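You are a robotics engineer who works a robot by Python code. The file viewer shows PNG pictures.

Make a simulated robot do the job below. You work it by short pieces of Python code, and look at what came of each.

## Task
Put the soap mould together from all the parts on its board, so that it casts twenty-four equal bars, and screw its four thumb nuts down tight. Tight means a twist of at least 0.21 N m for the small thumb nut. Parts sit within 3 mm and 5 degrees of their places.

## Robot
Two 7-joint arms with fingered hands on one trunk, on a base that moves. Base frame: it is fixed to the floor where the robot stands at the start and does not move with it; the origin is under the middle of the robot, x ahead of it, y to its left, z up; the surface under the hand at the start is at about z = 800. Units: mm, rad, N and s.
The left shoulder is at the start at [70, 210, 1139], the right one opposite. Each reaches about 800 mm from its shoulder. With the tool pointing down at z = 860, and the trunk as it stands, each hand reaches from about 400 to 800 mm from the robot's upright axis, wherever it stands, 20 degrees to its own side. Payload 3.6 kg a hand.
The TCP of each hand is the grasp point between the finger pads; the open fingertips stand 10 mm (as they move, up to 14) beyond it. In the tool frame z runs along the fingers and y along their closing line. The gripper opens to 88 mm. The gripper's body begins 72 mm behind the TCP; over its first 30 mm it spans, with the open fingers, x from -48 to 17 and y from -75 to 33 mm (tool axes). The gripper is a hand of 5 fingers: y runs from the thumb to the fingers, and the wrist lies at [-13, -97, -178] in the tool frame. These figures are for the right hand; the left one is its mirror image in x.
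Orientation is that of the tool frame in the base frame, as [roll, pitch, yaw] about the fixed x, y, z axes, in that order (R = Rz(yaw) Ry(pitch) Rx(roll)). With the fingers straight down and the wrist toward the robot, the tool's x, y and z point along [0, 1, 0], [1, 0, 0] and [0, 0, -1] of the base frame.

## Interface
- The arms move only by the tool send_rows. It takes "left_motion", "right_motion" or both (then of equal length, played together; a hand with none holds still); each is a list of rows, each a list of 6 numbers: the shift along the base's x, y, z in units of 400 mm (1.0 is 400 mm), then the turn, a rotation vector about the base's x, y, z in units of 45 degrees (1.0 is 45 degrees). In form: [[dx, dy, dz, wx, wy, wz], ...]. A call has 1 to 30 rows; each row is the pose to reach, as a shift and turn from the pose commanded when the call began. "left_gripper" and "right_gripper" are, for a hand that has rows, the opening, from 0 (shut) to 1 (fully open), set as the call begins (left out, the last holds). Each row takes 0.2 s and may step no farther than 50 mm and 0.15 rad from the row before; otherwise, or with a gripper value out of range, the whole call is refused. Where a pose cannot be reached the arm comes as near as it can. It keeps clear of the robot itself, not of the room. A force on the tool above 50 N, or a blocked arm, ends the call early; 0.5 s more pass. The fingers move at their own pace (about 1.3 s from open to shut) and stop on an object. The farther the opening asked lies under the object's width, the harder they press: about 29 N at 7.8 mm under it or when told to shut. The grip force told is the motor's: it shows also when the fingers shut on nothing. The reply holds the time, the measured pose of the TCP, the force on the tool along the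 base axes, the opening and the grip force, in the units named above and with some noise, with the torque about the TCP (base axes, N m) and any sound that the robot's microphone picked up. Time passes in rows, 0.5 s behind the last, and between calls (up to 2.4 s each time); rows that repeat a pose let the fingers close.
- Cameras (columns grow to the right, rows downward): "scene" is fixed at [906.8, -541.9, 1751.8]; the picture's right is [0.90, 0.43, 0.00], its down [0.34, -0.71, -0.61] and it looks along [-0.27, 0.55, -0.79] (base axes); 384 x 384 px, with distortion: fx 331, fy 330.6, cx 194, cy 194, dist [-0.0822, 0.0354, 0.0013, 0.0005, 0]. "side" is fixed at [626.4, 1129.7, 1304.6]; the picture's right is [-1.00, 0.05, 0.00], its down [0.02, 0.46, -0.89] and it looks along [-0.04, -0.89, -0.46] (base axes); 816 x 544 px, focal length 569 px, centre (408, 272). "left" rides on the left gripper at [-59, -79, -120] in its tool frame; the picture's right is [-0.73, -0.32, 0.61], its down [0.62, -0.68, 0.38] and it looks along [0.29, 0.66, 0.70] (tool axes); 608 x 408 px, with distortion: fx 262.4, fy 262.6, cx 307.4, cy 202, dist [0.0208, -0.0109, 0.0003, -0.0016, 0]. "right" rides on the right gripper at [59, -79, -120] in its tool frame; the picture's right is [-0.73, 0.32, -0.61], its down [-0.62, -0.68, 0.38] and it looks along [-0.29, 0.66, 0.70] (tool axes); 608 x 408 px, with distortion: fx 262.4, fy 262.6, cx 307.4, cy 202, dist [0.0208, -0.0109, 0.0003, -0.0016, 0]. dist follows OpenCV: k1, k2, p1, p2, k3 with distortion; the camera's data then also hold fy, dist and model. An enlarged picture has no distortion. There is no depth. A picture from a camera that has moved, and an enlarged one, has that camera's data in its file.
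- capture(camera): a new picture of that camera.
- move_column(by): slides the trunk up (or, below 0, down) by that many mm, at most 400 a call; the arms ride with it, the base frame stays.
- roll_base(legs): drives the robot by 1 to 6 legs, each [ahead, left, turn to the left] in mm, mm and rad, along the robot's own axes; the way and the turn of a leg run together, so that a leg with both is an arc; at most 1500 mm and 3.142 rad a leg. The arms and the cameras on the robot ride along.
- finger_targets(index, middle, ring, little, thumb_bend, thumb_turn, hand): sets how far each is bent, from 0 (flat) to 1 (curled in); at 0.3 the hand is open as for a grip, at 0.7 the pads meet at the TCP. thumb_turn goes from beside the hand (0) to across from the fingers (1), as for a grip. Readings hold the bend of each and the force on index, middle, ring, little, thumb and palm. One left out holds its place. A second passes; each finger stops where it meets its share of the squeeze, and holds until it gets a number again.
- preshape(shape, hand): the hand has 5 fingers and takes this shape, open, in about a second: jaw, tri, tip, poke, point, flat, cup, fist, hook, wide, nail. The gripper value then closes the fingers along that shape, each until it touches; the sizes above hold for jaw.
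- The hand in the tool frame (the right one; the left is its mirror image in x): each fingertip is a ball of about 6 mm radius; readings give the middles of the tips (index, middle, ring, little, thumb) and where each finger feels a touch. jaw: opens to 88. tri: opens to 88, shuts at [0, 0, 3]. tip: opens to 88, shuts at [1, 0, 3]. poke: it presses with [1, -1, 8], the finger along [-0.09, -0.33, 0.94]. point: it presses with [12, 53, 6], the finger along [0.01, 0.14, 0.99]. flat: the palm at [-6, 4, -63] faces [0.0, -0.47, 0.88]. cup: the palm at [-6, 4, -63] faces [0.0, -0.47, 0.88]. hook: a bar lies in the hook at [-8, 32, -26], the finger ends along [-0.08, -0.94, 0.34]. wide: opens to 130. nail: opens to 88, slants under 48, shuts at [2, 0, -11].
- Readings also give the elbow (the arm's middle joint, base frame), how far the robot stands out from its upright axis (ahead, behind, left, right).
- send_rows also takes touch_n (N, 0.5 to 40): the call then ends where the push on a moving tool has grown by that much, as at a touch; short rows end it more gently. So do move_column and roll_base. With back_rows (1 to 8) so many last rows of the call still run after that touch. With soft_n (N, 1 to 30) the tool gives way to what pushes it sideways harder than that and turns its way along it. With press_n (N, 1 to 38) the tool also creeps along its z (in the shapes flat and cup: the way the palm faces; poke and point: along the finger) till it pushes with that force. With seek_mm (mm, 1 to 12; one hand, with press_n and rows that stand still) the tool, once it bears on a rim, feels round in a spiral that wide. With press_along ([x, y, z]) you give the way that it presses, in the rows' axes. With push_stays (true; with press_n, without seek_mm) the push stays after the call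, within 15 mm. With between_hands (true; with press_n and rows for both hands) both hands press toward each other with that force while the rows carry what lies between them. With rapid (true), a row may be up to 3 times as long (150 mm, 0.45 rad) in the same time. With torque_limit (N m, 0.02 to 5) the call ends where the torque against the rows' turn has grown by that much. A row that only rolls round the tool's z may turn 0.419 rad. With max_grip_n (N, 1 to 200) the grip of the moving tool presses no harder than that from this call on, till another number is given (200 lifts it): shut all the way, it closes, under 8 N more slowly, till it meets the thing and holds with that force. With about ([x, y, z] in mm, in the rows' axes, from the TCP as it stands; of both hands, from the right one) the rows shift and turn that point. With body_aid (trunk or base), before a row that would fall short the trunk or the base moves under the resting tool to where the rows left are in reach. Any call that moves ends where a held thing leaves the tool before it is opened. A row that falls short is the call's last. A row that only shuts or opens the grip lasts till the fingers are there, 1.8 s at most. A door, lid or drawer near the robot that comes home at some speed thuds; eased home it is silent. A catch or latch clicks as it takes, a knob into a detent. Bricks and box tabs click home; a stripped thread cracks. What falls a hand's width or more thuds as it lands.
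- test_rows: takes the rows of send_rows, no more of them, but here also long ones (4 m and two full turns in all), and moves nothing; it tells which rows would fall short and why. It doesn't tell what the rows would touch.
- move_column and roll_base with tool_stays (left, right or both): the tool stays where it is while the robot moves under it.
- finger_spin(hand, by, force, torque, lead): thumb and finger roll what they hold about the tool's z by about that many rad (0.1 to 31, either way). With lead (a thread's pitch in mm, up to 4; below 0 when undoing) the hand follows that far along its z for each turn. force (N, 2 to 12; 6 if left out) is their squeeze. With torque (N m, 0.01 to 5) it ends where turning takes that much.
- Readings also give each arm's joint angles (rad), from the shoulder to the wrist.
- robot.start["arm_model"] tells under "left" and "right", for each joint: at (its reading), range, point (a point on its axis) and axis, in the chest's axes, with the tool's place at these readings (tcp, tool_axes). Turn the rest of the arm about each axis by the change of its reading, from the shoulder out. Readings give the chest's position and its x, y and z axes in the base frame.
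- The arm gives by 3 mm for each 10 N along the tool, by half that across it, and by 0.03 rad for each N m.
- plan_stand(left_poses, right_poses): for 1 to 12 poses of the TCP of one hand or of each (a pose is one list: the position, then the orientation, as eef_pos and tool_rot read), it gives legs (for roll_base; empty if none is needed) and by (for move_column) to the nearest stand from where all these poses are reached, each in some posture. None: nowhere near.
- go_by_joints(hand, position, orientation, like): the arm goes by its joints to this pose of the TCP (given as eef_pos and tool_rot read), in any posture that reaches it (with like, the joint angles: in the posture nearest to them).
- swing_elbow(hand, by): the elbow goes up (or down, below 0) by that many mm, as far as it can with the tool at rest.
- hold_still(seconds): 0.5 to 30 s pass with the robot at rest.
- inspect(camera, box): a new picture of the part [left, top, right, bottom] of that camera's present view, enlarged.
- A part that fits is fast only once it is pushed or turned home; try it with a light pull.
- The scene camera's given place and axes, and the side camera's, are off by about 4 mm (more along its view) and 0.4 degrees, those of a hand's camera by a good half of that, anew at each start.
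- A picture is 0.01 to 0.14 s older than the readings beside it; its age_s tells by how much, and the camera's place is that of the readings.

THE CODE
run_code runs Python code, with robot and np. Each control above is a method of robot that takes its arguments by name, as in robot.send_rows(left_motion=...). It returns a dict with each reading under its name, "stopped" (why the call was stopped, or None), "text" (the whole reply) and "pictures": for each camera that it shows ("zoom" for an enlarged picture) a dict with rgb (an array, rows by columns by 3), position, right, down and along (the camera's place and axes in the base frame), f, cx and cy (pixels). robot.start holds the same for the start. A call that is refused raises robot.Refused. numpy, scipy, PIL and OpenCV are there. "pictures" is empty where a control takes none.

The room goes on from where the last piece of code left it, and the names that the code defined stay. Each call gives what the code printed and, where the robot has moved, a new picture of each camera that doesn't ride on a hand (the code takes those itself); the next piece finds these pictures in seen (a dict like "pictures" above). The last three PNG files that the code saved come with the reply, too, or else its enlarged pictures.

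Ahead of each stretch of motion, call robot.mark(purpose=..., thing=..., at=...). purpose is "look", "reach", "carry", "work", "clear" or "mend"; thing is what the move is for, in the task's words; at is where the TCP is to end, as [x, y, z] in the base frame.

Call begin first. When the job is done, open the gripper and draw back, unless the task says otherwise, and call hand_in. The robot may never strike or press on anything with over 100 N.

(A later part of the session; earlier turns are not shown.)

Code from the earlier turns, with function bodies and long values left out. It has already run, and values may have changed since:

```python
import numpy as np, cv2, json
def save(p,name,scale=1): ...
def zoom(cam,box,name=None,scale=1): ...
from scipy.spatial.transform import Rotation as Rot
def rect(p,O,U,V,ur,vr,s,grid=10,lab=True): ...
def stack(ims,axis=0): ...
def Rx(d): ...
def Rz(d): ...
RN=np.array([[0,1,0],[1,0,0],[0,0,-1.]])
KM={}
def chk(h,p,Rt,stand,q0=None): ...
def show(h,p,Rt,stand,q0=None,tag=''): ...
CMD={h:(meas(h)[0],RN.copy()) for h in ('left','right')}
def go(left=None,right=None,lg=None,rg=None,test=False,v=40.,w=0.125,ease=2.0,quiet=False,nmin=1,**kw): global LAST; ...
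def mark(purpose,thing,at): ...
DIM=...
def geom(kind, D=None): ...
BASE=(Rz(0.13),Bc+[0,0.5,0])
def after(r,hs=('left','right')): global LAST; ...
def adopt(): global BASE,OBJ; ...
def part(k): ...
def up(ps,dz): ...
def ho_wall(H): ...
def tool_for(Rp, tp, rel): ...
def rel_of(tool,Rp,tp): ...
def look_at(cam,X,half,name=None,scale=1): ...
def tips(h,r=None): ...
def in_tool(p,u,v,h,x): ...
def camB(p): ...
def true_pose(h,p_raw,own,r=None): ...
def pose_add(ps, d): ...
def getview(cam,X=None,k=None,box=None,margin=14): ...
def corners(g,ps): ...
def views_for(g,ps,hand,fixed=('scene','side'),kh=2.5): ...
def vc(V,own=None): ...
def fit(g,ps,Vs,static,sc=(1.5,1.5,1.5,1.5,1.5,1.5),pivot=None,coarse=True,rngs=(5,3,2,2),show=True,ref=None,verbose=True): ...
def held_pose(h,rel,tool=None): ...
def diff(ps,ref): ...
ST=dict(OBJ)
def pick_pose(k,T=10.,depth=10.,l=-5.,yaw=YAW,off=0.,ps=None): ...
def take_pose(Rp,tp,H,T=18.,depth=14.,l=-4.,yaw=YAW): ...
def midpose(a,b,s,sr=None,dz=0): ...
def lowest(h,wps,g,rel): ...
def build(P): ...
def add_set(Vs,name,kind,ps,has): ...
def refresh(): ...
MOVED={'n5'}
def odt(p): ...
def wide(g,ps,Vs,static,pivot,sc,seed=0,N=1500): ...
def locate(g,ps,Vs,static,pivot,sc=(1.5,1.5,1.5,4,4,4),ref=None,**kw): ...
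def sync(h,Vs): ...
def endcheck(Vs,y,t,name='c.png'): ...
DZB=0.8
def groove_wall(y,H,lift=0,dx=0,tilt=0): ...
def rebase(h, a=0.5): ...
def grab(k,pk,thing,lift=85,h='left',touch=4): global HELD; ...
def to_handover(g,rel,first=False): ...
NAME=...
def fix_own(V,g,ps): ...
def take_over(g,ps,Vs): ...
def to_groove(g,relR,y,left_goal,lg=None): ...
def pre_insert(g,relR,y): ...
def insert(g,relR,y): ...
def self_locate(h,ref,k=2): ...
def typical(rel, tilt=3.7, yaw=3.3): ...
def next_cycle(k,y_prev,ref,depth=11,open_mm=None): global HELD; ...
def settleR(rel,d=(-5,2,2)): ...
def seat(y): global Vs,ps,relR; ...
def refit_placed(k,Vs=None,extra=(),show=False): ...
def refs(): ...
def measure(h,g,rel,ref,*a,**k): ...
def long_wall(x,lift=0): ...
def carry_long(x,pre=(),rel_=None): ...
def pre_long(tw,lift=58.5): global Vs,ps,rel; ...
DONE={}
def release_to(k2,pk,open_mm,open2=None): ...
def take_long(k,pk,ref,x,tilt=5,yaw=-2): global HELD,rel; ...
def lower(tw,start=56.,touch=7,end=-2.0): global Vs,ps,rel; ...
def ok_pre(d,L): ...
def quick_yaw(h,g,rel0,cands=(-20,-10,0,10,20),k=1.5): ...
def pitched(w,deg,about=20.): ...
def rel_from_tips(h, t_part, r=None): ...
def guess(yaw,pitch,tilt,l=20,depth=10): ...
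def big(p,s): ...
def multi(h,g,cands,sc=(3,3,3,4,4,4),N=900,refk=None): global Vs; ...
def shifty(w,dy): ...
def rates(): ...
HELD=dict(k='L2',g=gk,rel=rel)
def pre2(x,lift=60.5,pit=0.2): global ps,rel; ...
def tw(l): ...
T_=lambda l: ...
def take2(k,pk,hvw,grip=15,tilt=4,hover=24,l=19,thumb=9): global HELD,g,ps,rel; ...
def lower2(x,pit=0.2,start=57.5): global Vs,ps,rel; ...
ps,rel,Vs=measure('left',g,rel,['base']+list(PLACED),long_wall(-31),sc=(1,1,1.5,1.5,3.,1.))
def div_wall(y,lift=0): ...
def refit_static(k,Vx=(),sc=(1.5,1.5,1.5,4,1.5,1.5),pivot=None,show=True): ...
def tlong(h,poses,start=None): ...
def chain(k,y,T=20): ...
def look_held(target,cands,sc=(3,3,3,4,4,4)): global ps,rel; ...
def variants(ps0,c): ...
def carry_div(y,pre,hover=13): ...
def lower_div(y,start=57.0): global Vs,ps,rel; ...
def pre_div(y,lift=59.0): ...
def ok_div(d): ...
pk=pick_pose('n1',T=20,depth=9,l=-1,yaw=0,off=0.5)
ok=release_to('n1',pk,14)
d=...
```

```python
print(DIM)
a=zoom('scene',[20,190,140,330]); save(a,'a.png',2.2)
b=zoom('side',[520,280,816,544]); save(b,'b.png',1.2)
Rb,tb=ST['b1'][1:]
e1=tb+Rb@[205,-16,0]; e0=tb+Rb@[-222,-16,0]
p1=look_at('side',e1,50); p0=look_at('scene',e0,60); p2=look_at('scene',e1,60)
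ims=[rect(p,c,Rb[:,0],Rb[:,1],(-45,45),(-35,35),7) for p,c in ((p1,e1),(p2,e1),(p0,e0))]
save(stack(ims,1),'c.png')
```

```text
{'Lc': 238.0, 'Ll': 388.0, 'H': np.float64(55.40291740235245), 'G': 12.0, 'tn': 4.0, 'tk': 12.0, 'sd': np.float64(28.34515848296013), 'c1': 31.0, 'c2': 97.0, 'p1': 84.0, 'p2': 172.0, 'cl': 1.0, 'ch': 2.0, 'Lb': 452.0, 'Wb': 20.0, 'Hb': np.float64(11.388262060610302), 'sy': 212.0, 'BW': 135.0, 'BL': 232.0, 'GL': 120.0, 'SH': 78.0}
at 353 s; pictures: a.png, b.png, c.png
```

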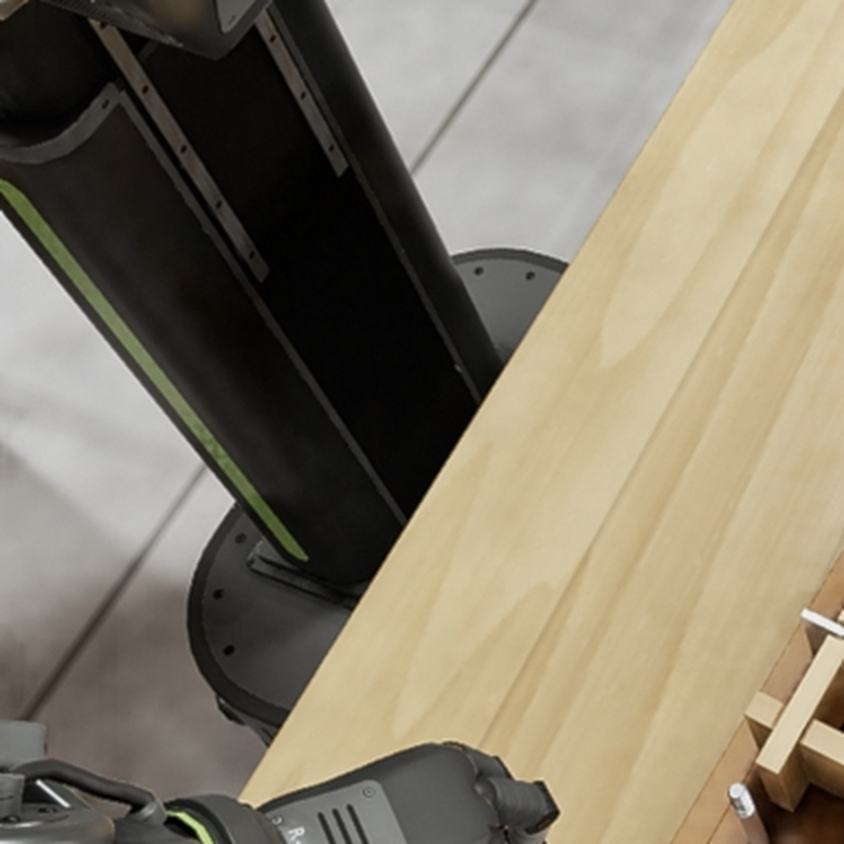

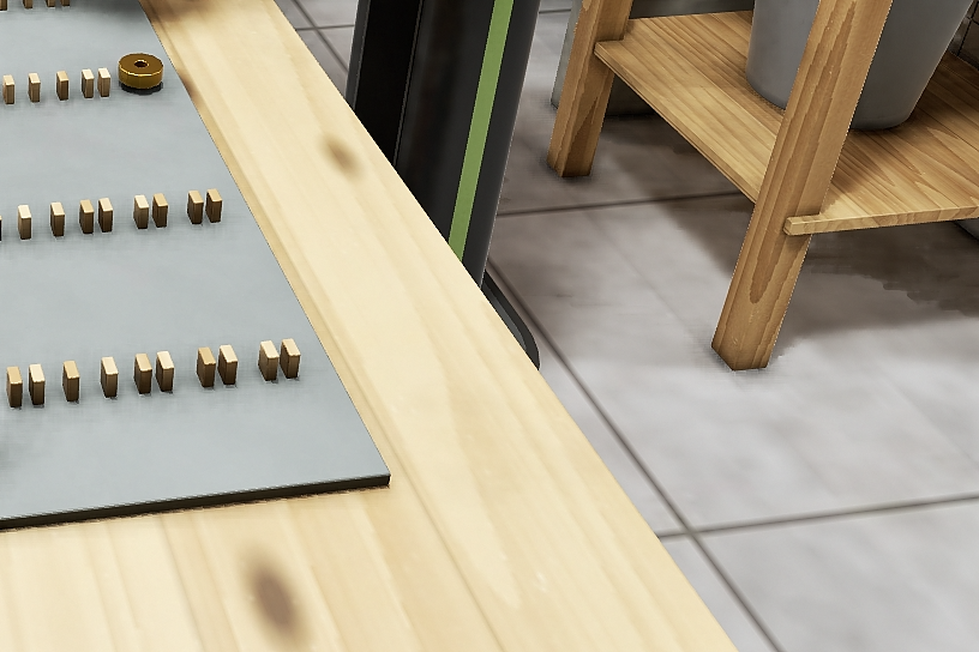

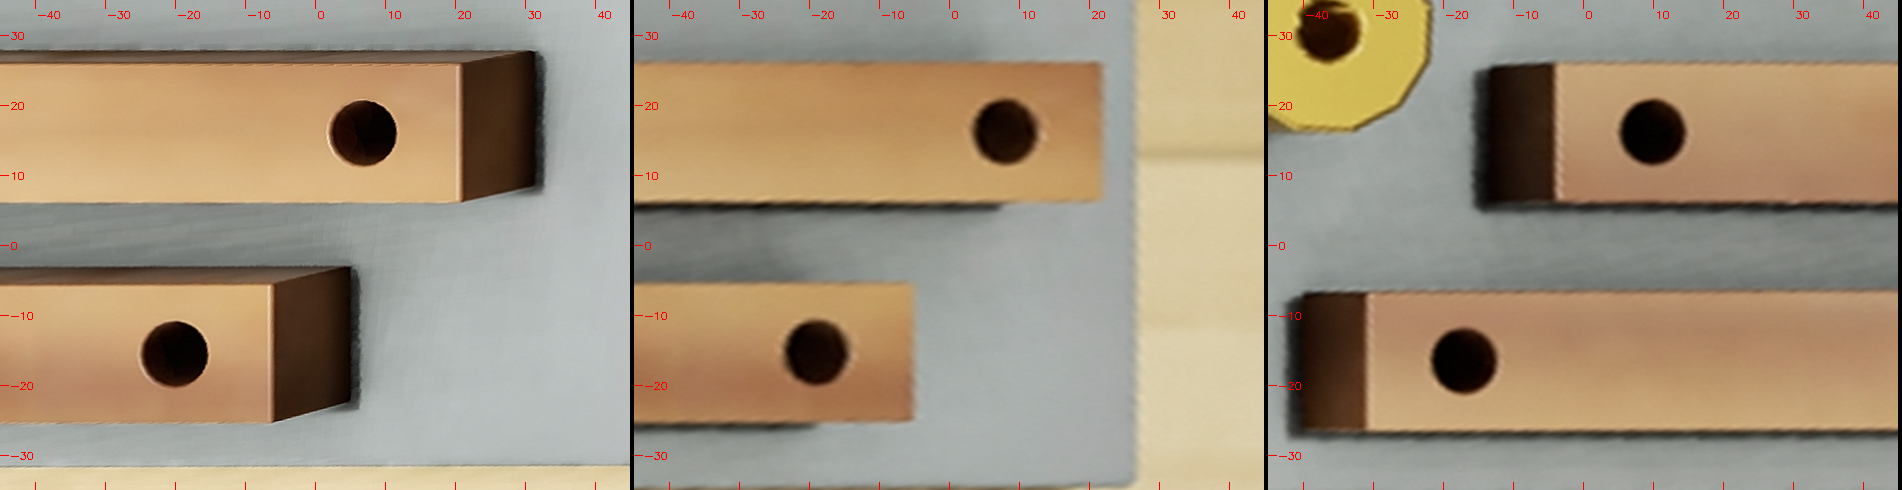

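```python
for h in ('left','right'): print(h,KM[h].get('range',KM[h].keys()))
def barpick(ps_,tilt=5,depth=2.5,l=0,off=0,T=0,yaw=0):
    Rp,tp=ps_; Rh=Rp@Rx(-tilt)@Rz(-90)@Rx(T)@RN@Rz(yaw); return tp+Rp@[l,-off,-depth],Rh
def bar_on(x,lift=0): return BASE[0]@Rz(90),BASE[1]+BASE[0]@[x,0,DIM['H']+DZB+12+lift]
print(barpick(ST['b2'][1:])[1][:,2])
qL=np.array([1.2,1.3,-1.5,1.2,1.6,-0.6,-0.07])
for dz in (45,-5,-55):
  for dy in (0,60):
    st=(181.4-0.1*dy,-136.7+dy,5.27,dz); print('--- trunk',dz,'dy',dy)
    for nm,p_ in (('b1',barpick(ST['b1'][1:])),('b2',barpick(ST['b2'][1:])),('far',barpick(bar_on(97))),('far+60',up(barpick(bar_on(97)),60)),('near',barpick(bar_on(-97))),('near+60',up(barpick(bar_on(-97)),60))):
        show('left',p_[0],p_[1],st,qL,nm)
```

```text
left dict_keys(['at', 'rng', 'pt', 'ax', 'tcp', 'T'])
right dict_keys(['at', 'rng', 'pt', 'ax', 'tcp', 'T'])
[ 0.09  0.01 -1.  ]
--- trunk 45 dy 0
b1 left err 31.8 q [ 1.14  0.59 -0.97  0.03  1.84 -0.71 -0.98] minmargin 0.00@4 elbow [ 467.  251. 1088.]
b2 left err 52.5 q [ 1.15  0.52 -1.05  0.03  1.85 -0.67 -0.9 ] minmargin 0.00@4 elbow [ 478.  233. 1084.]
far left err 0.0 q [ 1.36 -0.13 -1.67  0.78  0.81 -0.94  1.12] minmargin 0.27@2 elbow [ 529.   38. 1118.]
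far+60 left err 0.0 q [ 1.53 -0.09 -1.77  0.89  0.99 -0.99  1.15] minmargin 0.31@2 elbow [ 537.   50. 1166.]
near left err 0.0 q [ 1.75  0.01 -2.16  1.82  0.81 -1.18  2.06] minmargin 0.24@6 elbow [ 537.   86. 1223.]
near+60 left err 0.0 q [ 1.95  0.02 -2.14  1.89  0.98 -1.13  2.04] minmargin 0.29@6 elbow [ 523.   85. 1284.]
--- trunk 45 dy 60
b1 left err 0.0 q [ 1.08  0.81 -1.33  0.65  1.7  -0.53 -0.35] minmargin 0.61@4 elbow [ 414.  359. 1083.]
b2 left err 0.0 q [ 1.13  0.58 -1.22  0.31  1.73 -0.58 -0.53] minmargin 0.27@4 elbow [ 461.  306. 1080.]
far left err 81.8 q [ 1.31 -0.4  -1.53  0.23  0.79 -0.84  0.9 ] minmargin 0.00@2 elbow [ 500.   16. 1116.]
far+60 left err 1.0 q [ 1.44 -0.4  -1.6   0.41  0.92 -0.96  0.94] minmargin 0.00@2 elbow [ 506.   17. 1149.]
near left err 0.0 q [ 1.7  -0.15 -2.1   1.62  0.88 -1.2   1.99] minmargin 0.22@6 elbow [ 529.   96. 1208.]
near+60 left err 0.0 q [ 1.9  -0.15 -2.09  1.69  1.06 -1.15  1.98] minmargin 0.25@2 elbow [ 518.   94. 1269.]
--- trunk -5 dy 0
b1 left err 1.5 q [ 1.21  0.69 -1.14  0.19  1.84 -0.75 -0.8 ] minmargin 0.16@4 elbow [ 456.  274. 1058.]
b2 left err 24.3 q [ 1.25  0.55 -1.13  0.03  1.82 -0.74 -0.83] minmargin 0.00@4 elbow [ 483.  239. 1061.]
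far left err 0.0 q [ 1.5  -0.09 -1.75  0.88  0.96 -0.99  1.15] minmargin 0.31@2 elbow [ 537.   48. 1108.]
far+60 left err 0.0 q [ 1.66 -0.08 -1.82  0.93  1.14 -1.01  1.13] minmargin 0.32@2 elbow [ 537.   52. 1155.]
near left err 0.0 q [ 1.91  0.01 -2.15  1.88  0.95 -1.14  2.04] minmargin 0.28@6 elbow [ 526.   85. 1224.]
near+60 left err 0.0 q [ 2.09  0.03 -2.12  1.91  1.13 -1.09  1.97] minmargin 0.33@6 elbow [ 505.   87. 1276.]
--- trunk -5 dy 60
b1 left err 0.0 q [ 1.19  0.92 -1.41  0.83  1.6  -0.58 -0.16] minmargin 0.80@4 elbow [ 399.  381. 1061.]
b2 left err 0.0 q [ 1.22  0.76 -1.39  0.65  1.6  -0.61 -0.2 ] minmargin 0.62@4 elbow [ 435.  350. 1057.]
far left err 17.6 q [ 1.41 -0.4  -1.58  0.37  0.9  -0.94  0.93] minmargin 0.00@2 elbow [ 505.   17. 1093.]
far+60 left err 0.0 q [ 1.56 -0.36 -1.66  0.5   1.06 -1.03  0.95] minmargin 0.04@2 elbow [ 513.   28. 1130.]
near left err 0.0 q [ 1.87 -0.15 -2.09  1.68  1.03 -1.16  1.98] minmargin 0.25@2 elbow [ 521.   94. 1209.]
near+60 left err 0.0 q [ 2.05 -0.14 -2.06  1.71  1.21 -1.12  1.92] minmargin 0.26@2 elbow [ 503.   96. 1262.]
--- trunk -55 dy 0
b1 left err 0.0 q [ 1.28  0.88 -1.32  0.55  1.79 -0.75 -0.5 ] minmargin 0.51@4 elbow [ 421.  314. 1030.]
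b2 left err 2.6 q [ 1.33  0.64 -1.22  0.19  1.75 -0.79 -0.65] minmargin 0.16@4 elbow [ 473.  262. 1034.]
far left err 0.0 q [ 1.63 -0.08 -1.81  0.92  1.11 -1.01  1.14] minmargin 0.32@2 elbow [ 538.   52. 1097.]
far+60 left err 0.0 q [ 1.78 -0.09 -1.86  0.92  1.29 -1.04  1.08] minmargin 0.31@2 elbow [ 533.   50. 1139.]
near left err 0.0 q [ 2.07  0.03 -2.12  1.91  1.1  -1.09  1.99] minmargin 0.32@6 elbow [ 509.   87. 1218.]
near+60 left err 0.0 q [ 2.22  0.05 -2.08  1.9   1.29 -1.06  1.88] minmargin 0.35@6 elbow [ 483.   92. 1261.]
--- trunk -55 dy 60
b1 left err 0.0 q [ 1.3   0.98 -1.45  0.94  1.56 -0.67 -0.07] minmargin 0.75@6 elbow [ 390.  394. 1036.]
b2 left err 0.0 q [ 1.32  0.84 -1.45  0.79  1.55 -0.68 -0.08] minmargin 0.73@6 elbow [ 425.  367. 1033.]
far left err 0.0 q [ 1.54 -0.37 -1.65  0.49  1.04 -1.02  0.95] minmargin 0.03@2 elbow [ 512.   27. 1073.]
far+60 left err 0.0 q [ 1.67 -0.37 -1.69  0.49  1.2  -1.08  0.9 ] minmargin 0.03@2 elbow [ 511.   26. 1109.]
near left err 0.0 q [ 2.02 -0.14 -2.07  1.71  1.18 -1.12  1.94] minmargin 0.26@2 elbow [ 506.   95. 1204.]
near+60 left err 0.0 q [ 2.18 -0.12 -2.03  1.71  1.36 -1.09  1.84] minmargin 0.28@2 elbow [ 483.   99. 1248.]
at 353 s; pictures: none, as the robot has not moved
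```

```python
print(KM['left']['rng'],KM['right']['rng'])
NUT={'N1':(475.4,327.5),'N2':(694.9,198.1),'N3':(793.0,199.9),'N4':(606.3,652.4)}
STUD={k:(BASE[1]+BASE[0]@[x,y,0])[:2] for k,(x,y) in {'S1':(-97,212),'S2':(97,212),'S3':(-97,-212),'S4':(97,-212)}.items()}; print(STUD)
def scan(h,xy,z,st,seeds):
    out=[]
    for yw in range(-120,121,15):
        best=-1
        for q0 in seeds:
            q,err,mg,P=chk(h,np.r_[xy,z],Rz(yw)@RN,st,np.array(q0))
            if err<0.5: best=max(best,mg.min())
        if best>0.08: out.append('%d:%.1f'%(yw,best))
    return ' '.join(out)
sL=[qL,[1.5,0.2,-1.7,1.4,1.0,-1.0,1.2]]; sR=[[1.4,0.6,-1.4,1.4,1.3,-0.7,0.9],[1.5,0.0,-1.7,1.2,1.0,-1.0,1.2]]
for st in ((181.4,-136.7,5.27,-85),):
    show('left',*barpick(ST['b2'][1:]),st,qL,'b2'); show('left',*barpick(ST['b1'][1:]),st,qL,'b1')
    for h,sd in (('left',sL),('right',sR)):
        for k,xy in list(NUT.items())+list(STUD.items()):
            print(h,k,scan(h,xy,817 if k[0]=='N' else 905,st,sd))
```

```text
[[-1.15  2.97]
 [-0.4   2.57]
 [-2.57  2.57]
 [ 0.03  2.51]
 [-2.86  2.86]
 [-1.41  1.41]
 [-3.    3.  ]] [[-1.15  2.97]
 [-0.4   2.57]
 [-2.57  2.57]
 [ 0.03  2.51]
 [-2.86  2.86]
 [-1.41  1.41]
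 [-3.    3.  ]]
{'S1': array([659.21,  44.97]), 'S2': array([853.21,  45.51]), 'S3': array([ 660.39, -379.03]), 'S4': array([ 854.39, -378.49])}
b2 left err 0.0 q [ 1.38  0.72 -1.31  0.36  1.74 -0.81 -0.52] minmargin 0.32@4 elbow [ 459.  282. 1015.]
b1 left err 0.0 q [ 1.35  0.92 -1.38  0.62  1.76 -0.79 -0.43] minmargin 0.59@4 elbow [ 414.  323. 1015.]
left N1 -75:0.2 -60:0.4 -45:0.5 -30:0.4 -15:0.3 0:0.2 15:0.2 30:0.1 75:0.1
left N2 -90:0.1 -75:0.3 -60:0.4 -45:0.6 -30:0.6 -15:0.6 0:0.5 15:0.4 30:0.2 45:0.2 60:0.1
left N3 -60:0.3 -45:0.5 -30:0.6 -15:0.6 0:0.6 15:0.5 30:0.4 45:0.3 60:0.2 75:0.1
left N4 45:0.4 60:0.5 75:0.5
left S1 -105:0.2 -90:0.3 -75:0.4 -60:0.5 -45:0.5 -30:0.4 -15:0.4 0:0.3 15:0.3 30:0.2 45:0.2 60:0.1 75:0.1
left S2 -60:0.2 -45:0.4 -30:0.5 -15:0.5 0:0.5 15:0.4 30:0.3 45:0.2
left S3 -75:0.1 -60:0.1
left S4 
right N1 
right N2 
right N3 
right N4 
right S1 -15:0.1 0:0.2 15:0.3 30:0.4 45:0.5 60:0.5 75:0.6 90:0.5 105:0.4 120:0.2
right S2 
right S3 0:0.2 15:0.3 30:0.3 45:0.4 60:0.4 75:0.3 90:0.2 105:0.1
right S4 -45:0.2 -30:0.2 -15:0.3 0:0.4 15:0.5 30:0.5 45:0.4 60:0.3
at 353 s; pictures: none, as the robot has not moved
```

```python
DIM['Hb']=12.0
def bar_geom():
    gb=geom('bar'); a=np.linspace(0,2*np.pi,9); E=list(gb['E'])
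    for s in (-212,212):
        for i in range(8): E.append([[s+4.9*np.cos(a[i]),4.9*np.sin(a[i]),0],[s+4.9*np.cos(a[i+1]),4.9*np.sin(a[i+1]),0]])
    gb['E']=np.array(E,float); return gb
GB=bar_geom()
for k in ('b1','b2'):
    ST[k]=(GB,ST[k][1],np.r_[ST[k][2][:2],819.2]); q=refit_static(k,sc=(.7,.7,.5,.1,.1,.2),pivot=ST[k][2],show=False); ST[k]=(GB,Rz(np.degrees(Rot.from_matrix(q[0]).as_euler('xyz')[2])),q[1])
for dz in (-85,-105,-125):
    st=(181.4,-136.7,5.27,dz); print('trunk',dz)
    for nm,p_ in (('b2',barpick(ST['b2'][1:],3,off=6)),('b2+30',up(barpick(ST['b2'][1:],3,off=6),30)),('far',barpick(bar_on(97))),('far+60',up(barpick(bar_on(97)),60))):
        show('left',p_[0],p_[1],st,qL,nm)
```

```text
fit: [('scene', 636, 636, 0.34), ('side', 633, 635, 0.36)] sd [0.07 0.26 0.21 0.06 0.37 0.02] own []
b1 cost 0.22 [ 0.11 -0.07 -0.45  0.44 -0.03 -0.  ] [ 0.44 -0.03 95.51] [782.84 460.2  818.75]
fit: [('scene', 636, 637, 0.22), ('side', 634, 635, 0.4)] sd [0.08 0.26 0.2  0.06 0.38 0.02] own []
b2 cost 0.20 [ 0.17 -0.04 -0.44  0.01 -0.04  0.  ] [ 0.01 -0.04 95.67] [817.39 436.5  818.76]
trunk -85
b2 left err 13.6 q [ 1.43  0.56 -1.27  0.03  1.77 -0.88 -0.7 ] minmargin 0.00@4 elbow [ 491.  241. 1024.]
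b2+30 left err 6.8 q [ 1.48  0.59 -1.3   0.09  1.74 -0.92 -0.64] minmargin 0.06@4 elbow [ 487.  249. 1039.]
far left err 0.0 q [ 1.71 -0.09 -1.84  0.93  1.2  -1.02  1.12] minmargin 0.32@2 elbow [ 536.   52. 1089.]
far+60 left err 0.0 q [ 1.84 -0.1  -1.87  0.89  1.37 -1.05  1.04] minmargin 0.30@2 elbow [ 529.   47. 1128.]
trunk -105
b2 left err 8.5 q [ 1.46  0.58 -1.3   0.08  1.75 -0.91 -0.65] minmargin 0.04@4 elbow [ 488.  247. 1014.]
b2+30 left err 5.4 q [ 1.52  0.6  -1.32  0.11  1.72 -0.95 -0.61] minmargin 0.07@4 elbow [ 486.  252. 1029.]
far left err 0.0 q [ 1.75 -0.09 -1.85  0.92  1.26 -1.03  1.1 ] minmargin 0.31@2 elbow [ 534.   51. 1083.]
far+60 left err 0.0 q [ 1.88 -0.11 -1.88  0.87  1.42 -1.06  1.01] minmargin 0.29@2 elbow [ 526.   43. 1119.]
trunk -125
b2 left err 5.8 q [ 1.5   0.59 -1.31  0.1   1.73 -0.93 -0.62] minmargin 0.07@4 elbow [ 486.  251. 1004.]
b2+30 left err 5.1 q [ 1.56  0.6  -1.34  0.11  1.71 -0.98 -0.59] minmargin 0.08@4 elbow [ 485.  252. 1019.]
far left err 0.0 q [ 1.8  -0.09 -1.86  0.91  1.31 -1.04  1.07] minmargin 0.31@2 elbow [ 532.   49. 1076.]
far+60 left err 0.0 q [ 1.91 -0.12 -1.88  0.84  1.47 -1.08  0.97] minmargin 0.28@2 elbow [ 522.   39. 1109.]
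at 353 s; pictures: 1920_zoom.png, 1921_zoom.png, 1922_zoom.png
```

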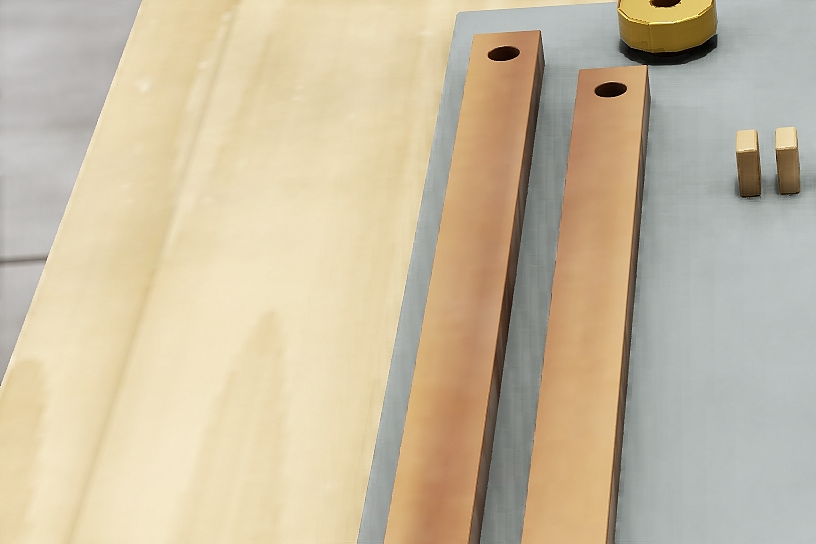

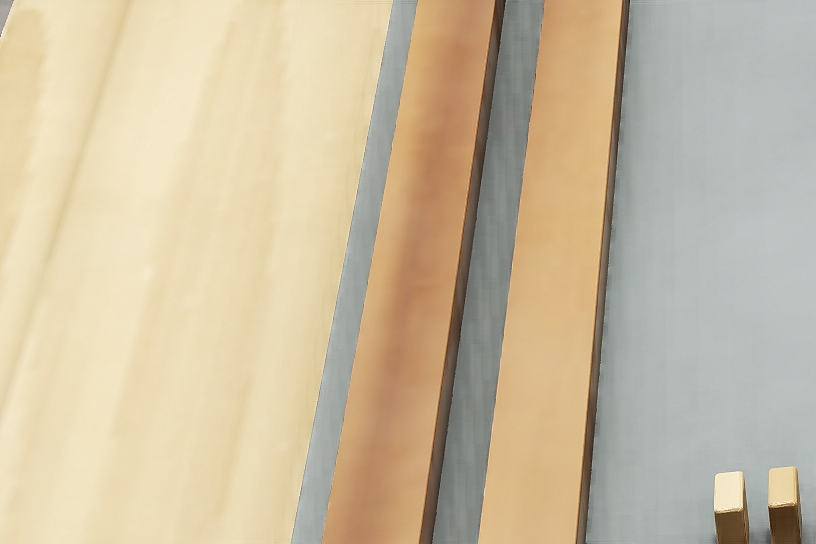

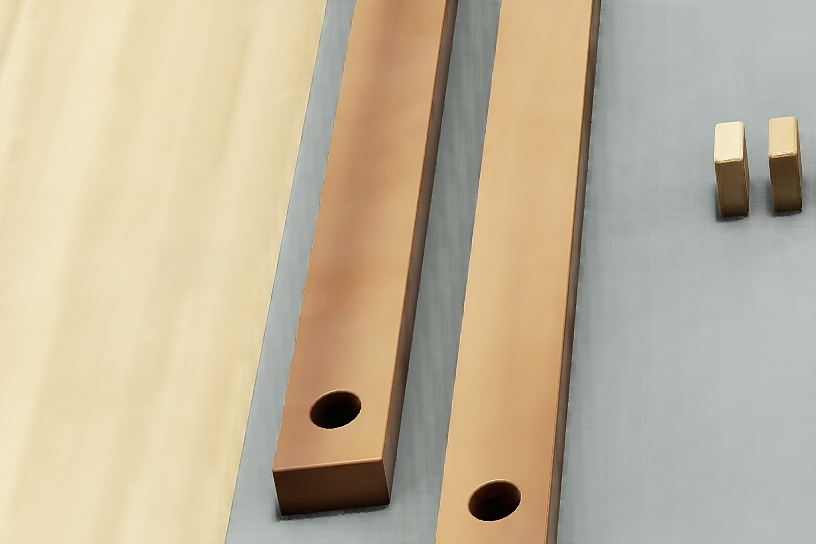

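```python
pk=barpick(ST['b1'][1:],3,depth=1.5,off=-3); print(pk[0])
kk=HELD['k']; ST[kk]=(HELD['g'],)+ps; MOVED.add(kk); DONE[kk]=1
c0=CMD['left']; a=up(c0,65); b=up(pk,128); wl=[up(c0,22)+(18,),a,midpose(a,b,0.5,0.55,8),b]
r=go(left=wl,test=True)
assert 'every row' in r['text']
mark('clear',NAME[kk],a[0]); go(left=[c0],lg=14/88,quiet=True)
mark('reach',NAME['b1'],pk[0])
r=go(left=wl[:1],quiet=True,ease=1.0) if False else None
r=go(left=wl,lg=None)
r=robot.move_column(by=-100); after(r)
```

```text
[779.85 459.92 817.25]
19 rows; every row is in reach
left fingertips at the last pose, as now bent (base frame): [[785.0, 451.0, 941.0], [783.0, 466.0, 941.0], [772.0, 478.0, 999.0], [769.0, 488.0, 1003.0], [774.0, 457.0, 943.0]]
19 rows
t=359.8 stopped=None
  > left joints allow a turn about the tool's z of: [0.175, -1.396]
   left [779.4 456.9 944.3] dev [-0.45 -3.02 -0.95] [-0.08 -0.37 -0.34] F [-1.2  0.4  0.5] M [ 0.02 -0.01 -0.02] w 13.3 grip 0.1 [0. 0. 0. 0. 0. 0.] q [ 1.28  0.92 -1.17  0.67  1.58 -0.87 -0.38]
t=361.8 stopped=None
   left [780.5 458.  844.9] dev [0. 0. 0.] [0. 0. 0.] F [-0.3  0.5 -0.1] M [0.   0.   0.01] w 13.3 grip 0.1 [0. 0. 0. 0. 0. 0.] q [ 1.28  0.92 -1.17  0.66  1.58 -0.86 -0.39]
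   right [ 600.7 -467.8  889.5] dev [0. 0. 0.] [0. 0. 0.] F [ 0.9  0.3 -0.7] M [0.01 0.   0.  ] w 26.8 grip 0.0 [0.  0.1 0.  0.  0.  0. ] q [ 2.02  1.74 -2.03  2.03 -1.22  1.09  2.39]
base [181.4, -136.7, 0.092] chest [183.6, -135.0, 1086.3]
at 362 s; pictures: scene, side
```

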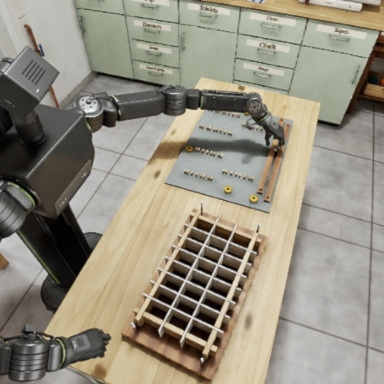

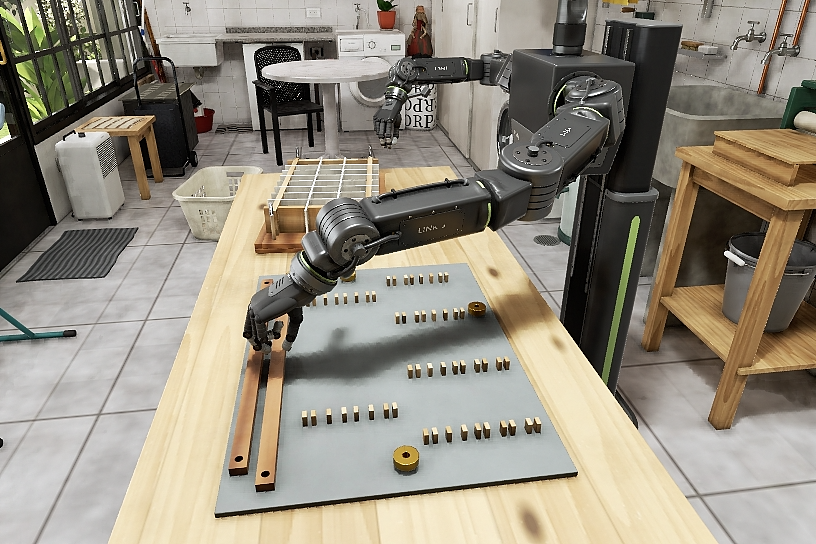

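```python
V=self_locate('left',['b1','b2'],k=2.5)
pA=barpick(ST['b1'][1:],3,depth=-4.2,off=-3.7); print(pA[0],CMD['left'][0])
mark('reach',NAME['b1'],pA[0]); r=go(left=[up(pA,6)+(5,),pA+(2,)],lg=27/88,ease=0,touch_n=2.0)
V=self_locate('left',['b1','b2'],k=2.5)
Rb,tb=ST['b1'][1:]; print(((CMD['left'][0]+np.array(r['left_fingertips'])@CMD['left'][1].T-tb)@Rb)[[0,1,4]], r['left_finger forces'])
save(look_at('side',tb,45),'a.png',1.3); save(look_at('scene',tb,55),'b.png',2)
```

```text
own left [-0.22 -0.44 -0.71  0.01  0.16  0.03] cmd shift [-0.19 -0.66  0.55]
[779.15 459.85 822.95] [780.31 457.34 845.45]
7 rows
t=363.9 stopped=stopped in row 7 (left hand): the force on the tool changed by as much as was asked; the commanded pose now lies on the row's line, as far along as the tool got
  > left joints allow a turn about the tool's z of: [0.0, -1.396]
  > stopped in row 7 (left hand): the force on the tool changed by as much as was asked; the commanded pose now lies on the row's line, as far along as the tool got
   left [777.5 459.2 824.2] dev [-1.65 -0.65  1.25] [0.03 0.28 0.17] F [-0.1 -0.2  1. ] M [ 0.   -0.01  0.01] w 25.1 grip 0.1 [0.1 0.8 0.  0.1 0.  0. ] q [ 1.24  0.89 -1.16  0.61  1.59 -0.84 -0.42]
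own left [-0.4  -0.07 -0.54 -0.19  0.1   0.01] cmd shift [-0.7   0.13  0.34]
[[ -8.3  -14.4    2.58]
 [  6.79 -12.79   3.53]
 [ -0.87  25.64   1.82]] [0.1, 0.8, 0.0, 0.1, 0.0, 0.0]
at 364 s; pictures: scene, side, c.png, a.png, b.png
```

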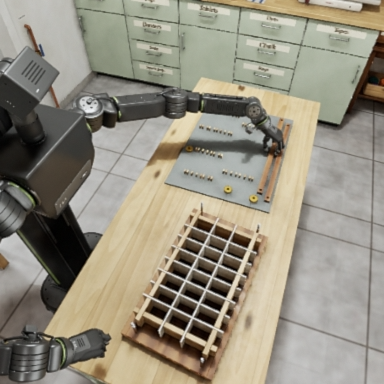

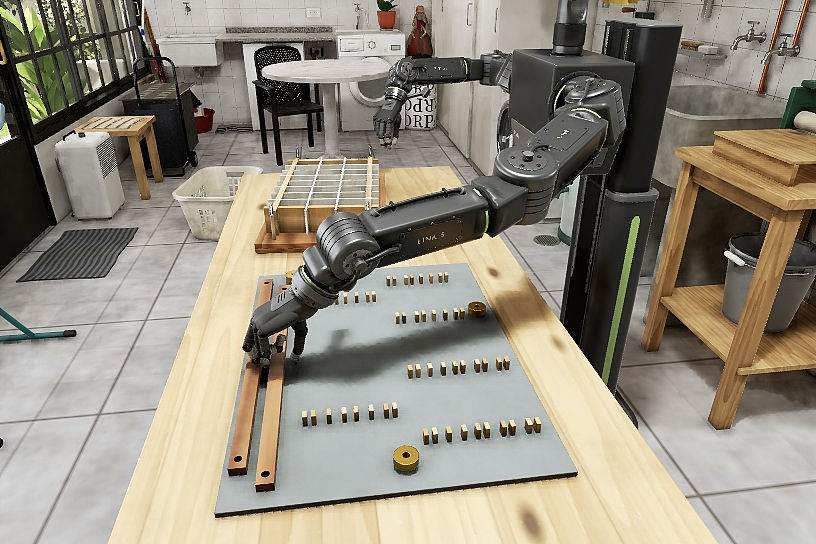

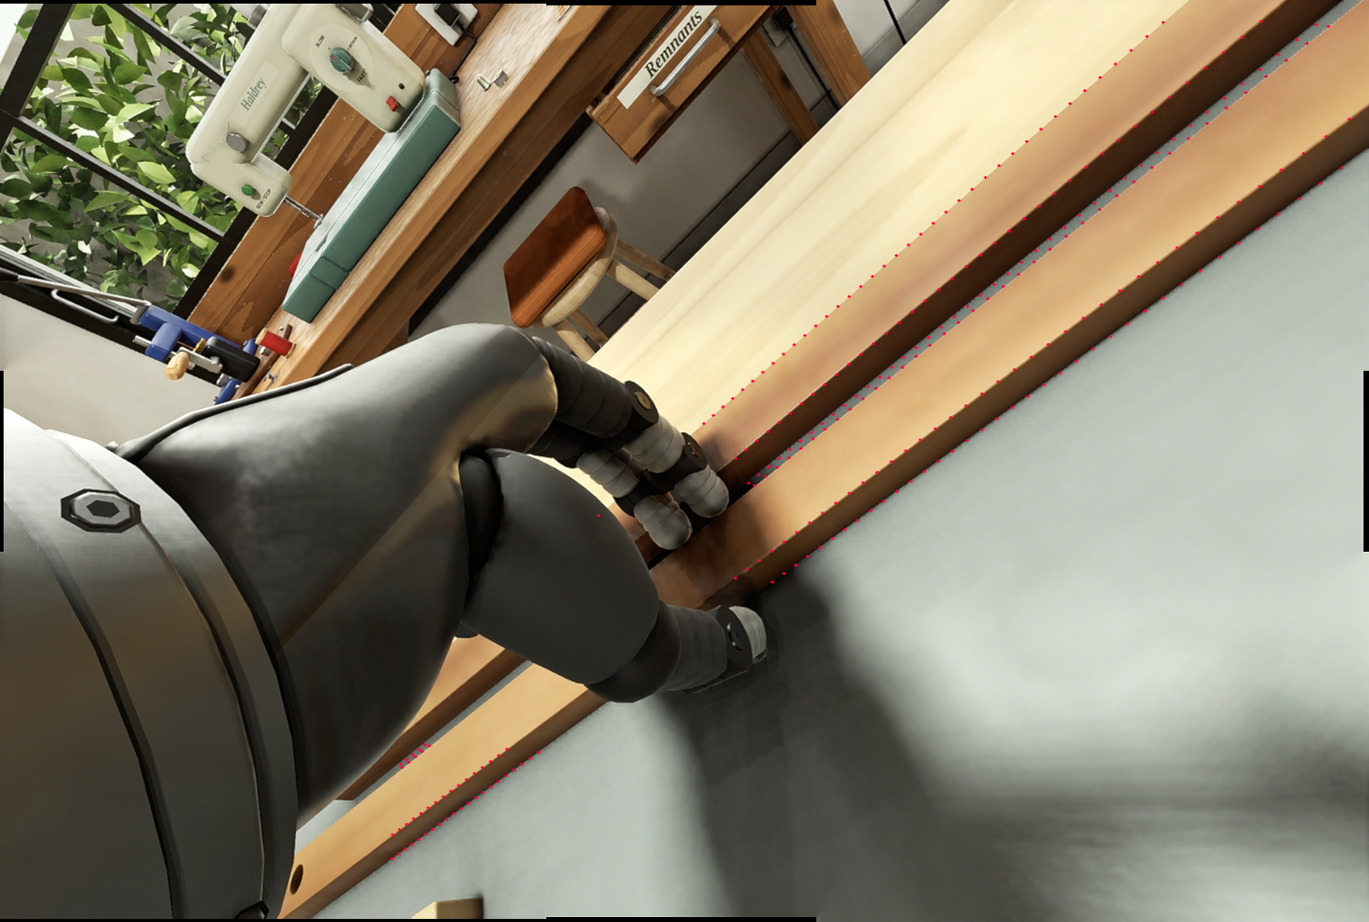

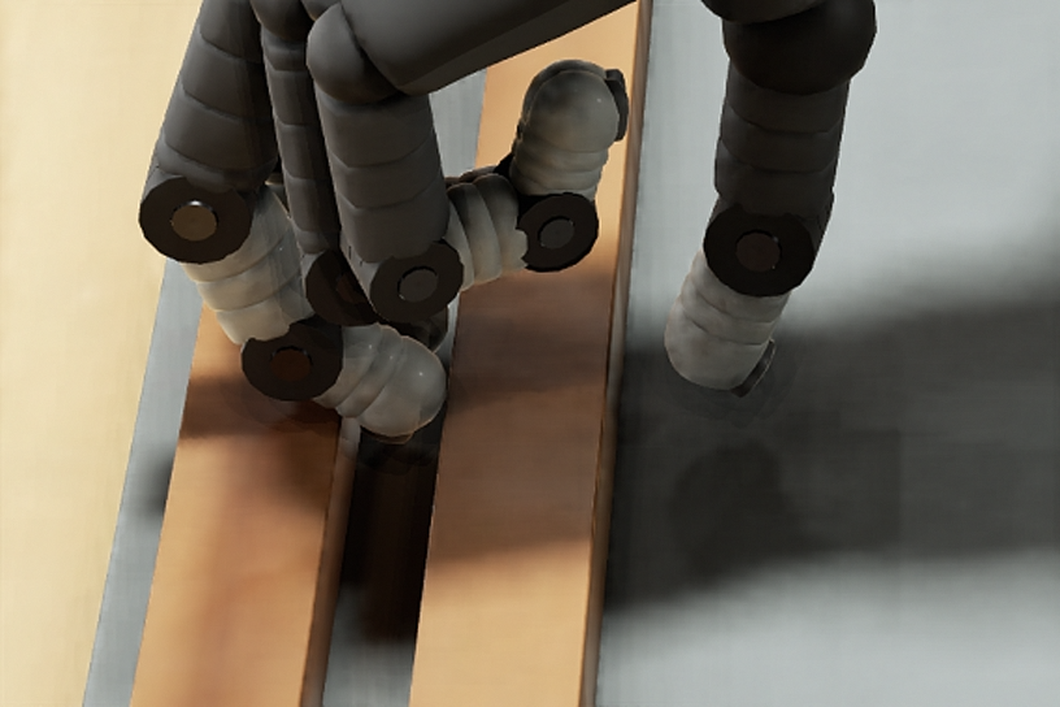

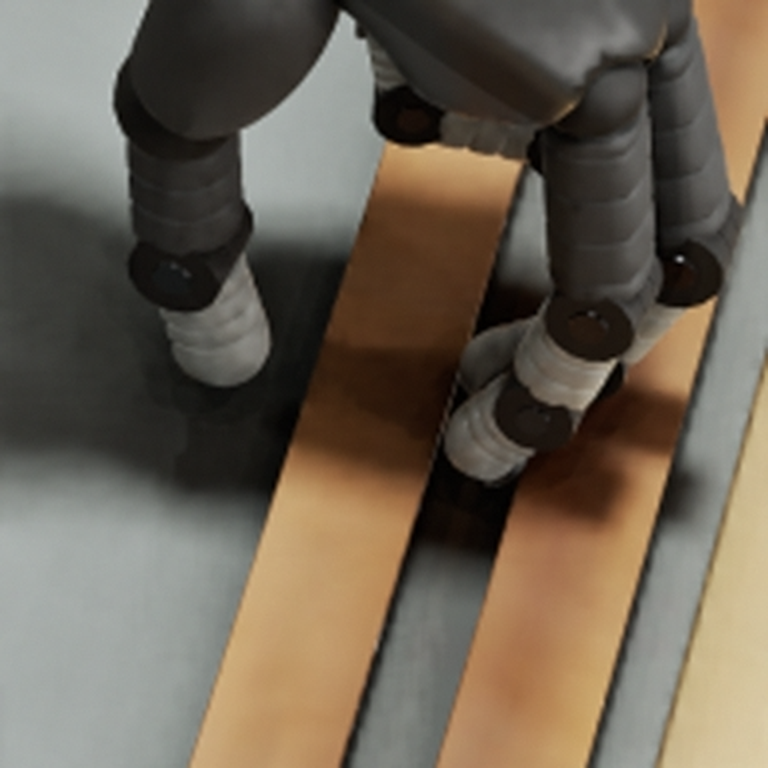

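```python
c0=CMD['left']; uy=ST['b1'][1][:,1]
pB=(c0[0]+19.5*uy+[0,0,0.2],c0[1]); pC=(c0[0]+17.3*uy+[0,0,-7.0],c0[1])
mark('work',NAME['b1'],pC[0]); r=go(left=[pB+(4.,),pB+(4.,),pC+(2.2,)],ease=0,touch_n=5)
ST['b1']=(GB,ST['b1'][1],ST['b1'][2]+19*uy)
q=refit_static('b1',sc=(1.5,3,.5,.3,.1,2),pivot=ST['b1'][2]); ST['b1']=(GB,)+q
q=refit_static('b2',sc=(1,1.5,.5,.3,.1,.6),pivot=ST['b2'][2],show=False); ST['b2']=(GB,)+q
V=self_locate('left',['b1','b2'],k=2.5)
Rb,tb=ST['b1'][1:]; print(((CMD['left'][0]+np.array(r['left_fingertips'])@CMD['left'][1].T-tb)@Rb)[[0,1,4]], r['left_finger forces'])
save(look_at('side',tb,45),'a.png',1.3)
```

```text
9 rows
t=366.2 stopped=None
  > left joints allow a turn about the tool's z of: [0.175, -1.571]
   left [760.8 458.1 819.5] dev [1.22 0.43 1.96] [ 0.17 -0.01  0.04] F [-1.6  0.   5.2] M [-0.02  0.13 -0.01] w 27.4 grip 0.1 [0.1 0.  0.1 0.  4.6 0. ] q [ 1.19  0.98 -1.16  0.78  1.57 -0.81 -0.33]
fit: [('scene', 459, 465, 0.47), ('side', 366, 369, 0.46)] sd [0.09 0.29 0.24 0.08 0.46 0.02] own []
b1 cost 0.26 [ 0.48 -1.07 -0.04  0.33 -0.03  0.49] [ 0.33 -0.03 96.  ] [764.95 458.96 818.71]
fit: [('scene', 426, 428, 0.37), ('side', 498, 500, 0.54)] sd [0.09 0.26 0.2  0.07 0.55 0.02] own []
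b2 cost 0.24 [-0.05 -0.46 -0.07 -0.63 -0.03 -0.14] [-0.63 -0.03 95.53] [817.86 436.49 818.7 ]
own left [-0.49 -1.86 -0.67 -0.13 -0.    0.05] cmd shift [ 1.95 -0.28  3.39]
[[ -8.14 -16.64  -0.06]
 [  5.86 -16.21  -0.71]
 [  0.18  24.82  -1.43]] [0.1, 0.0, 0.1, 0.0, 4.6, 0.0]
at 366 s; pictures: scene, side, b.png, c.png, a.png
```

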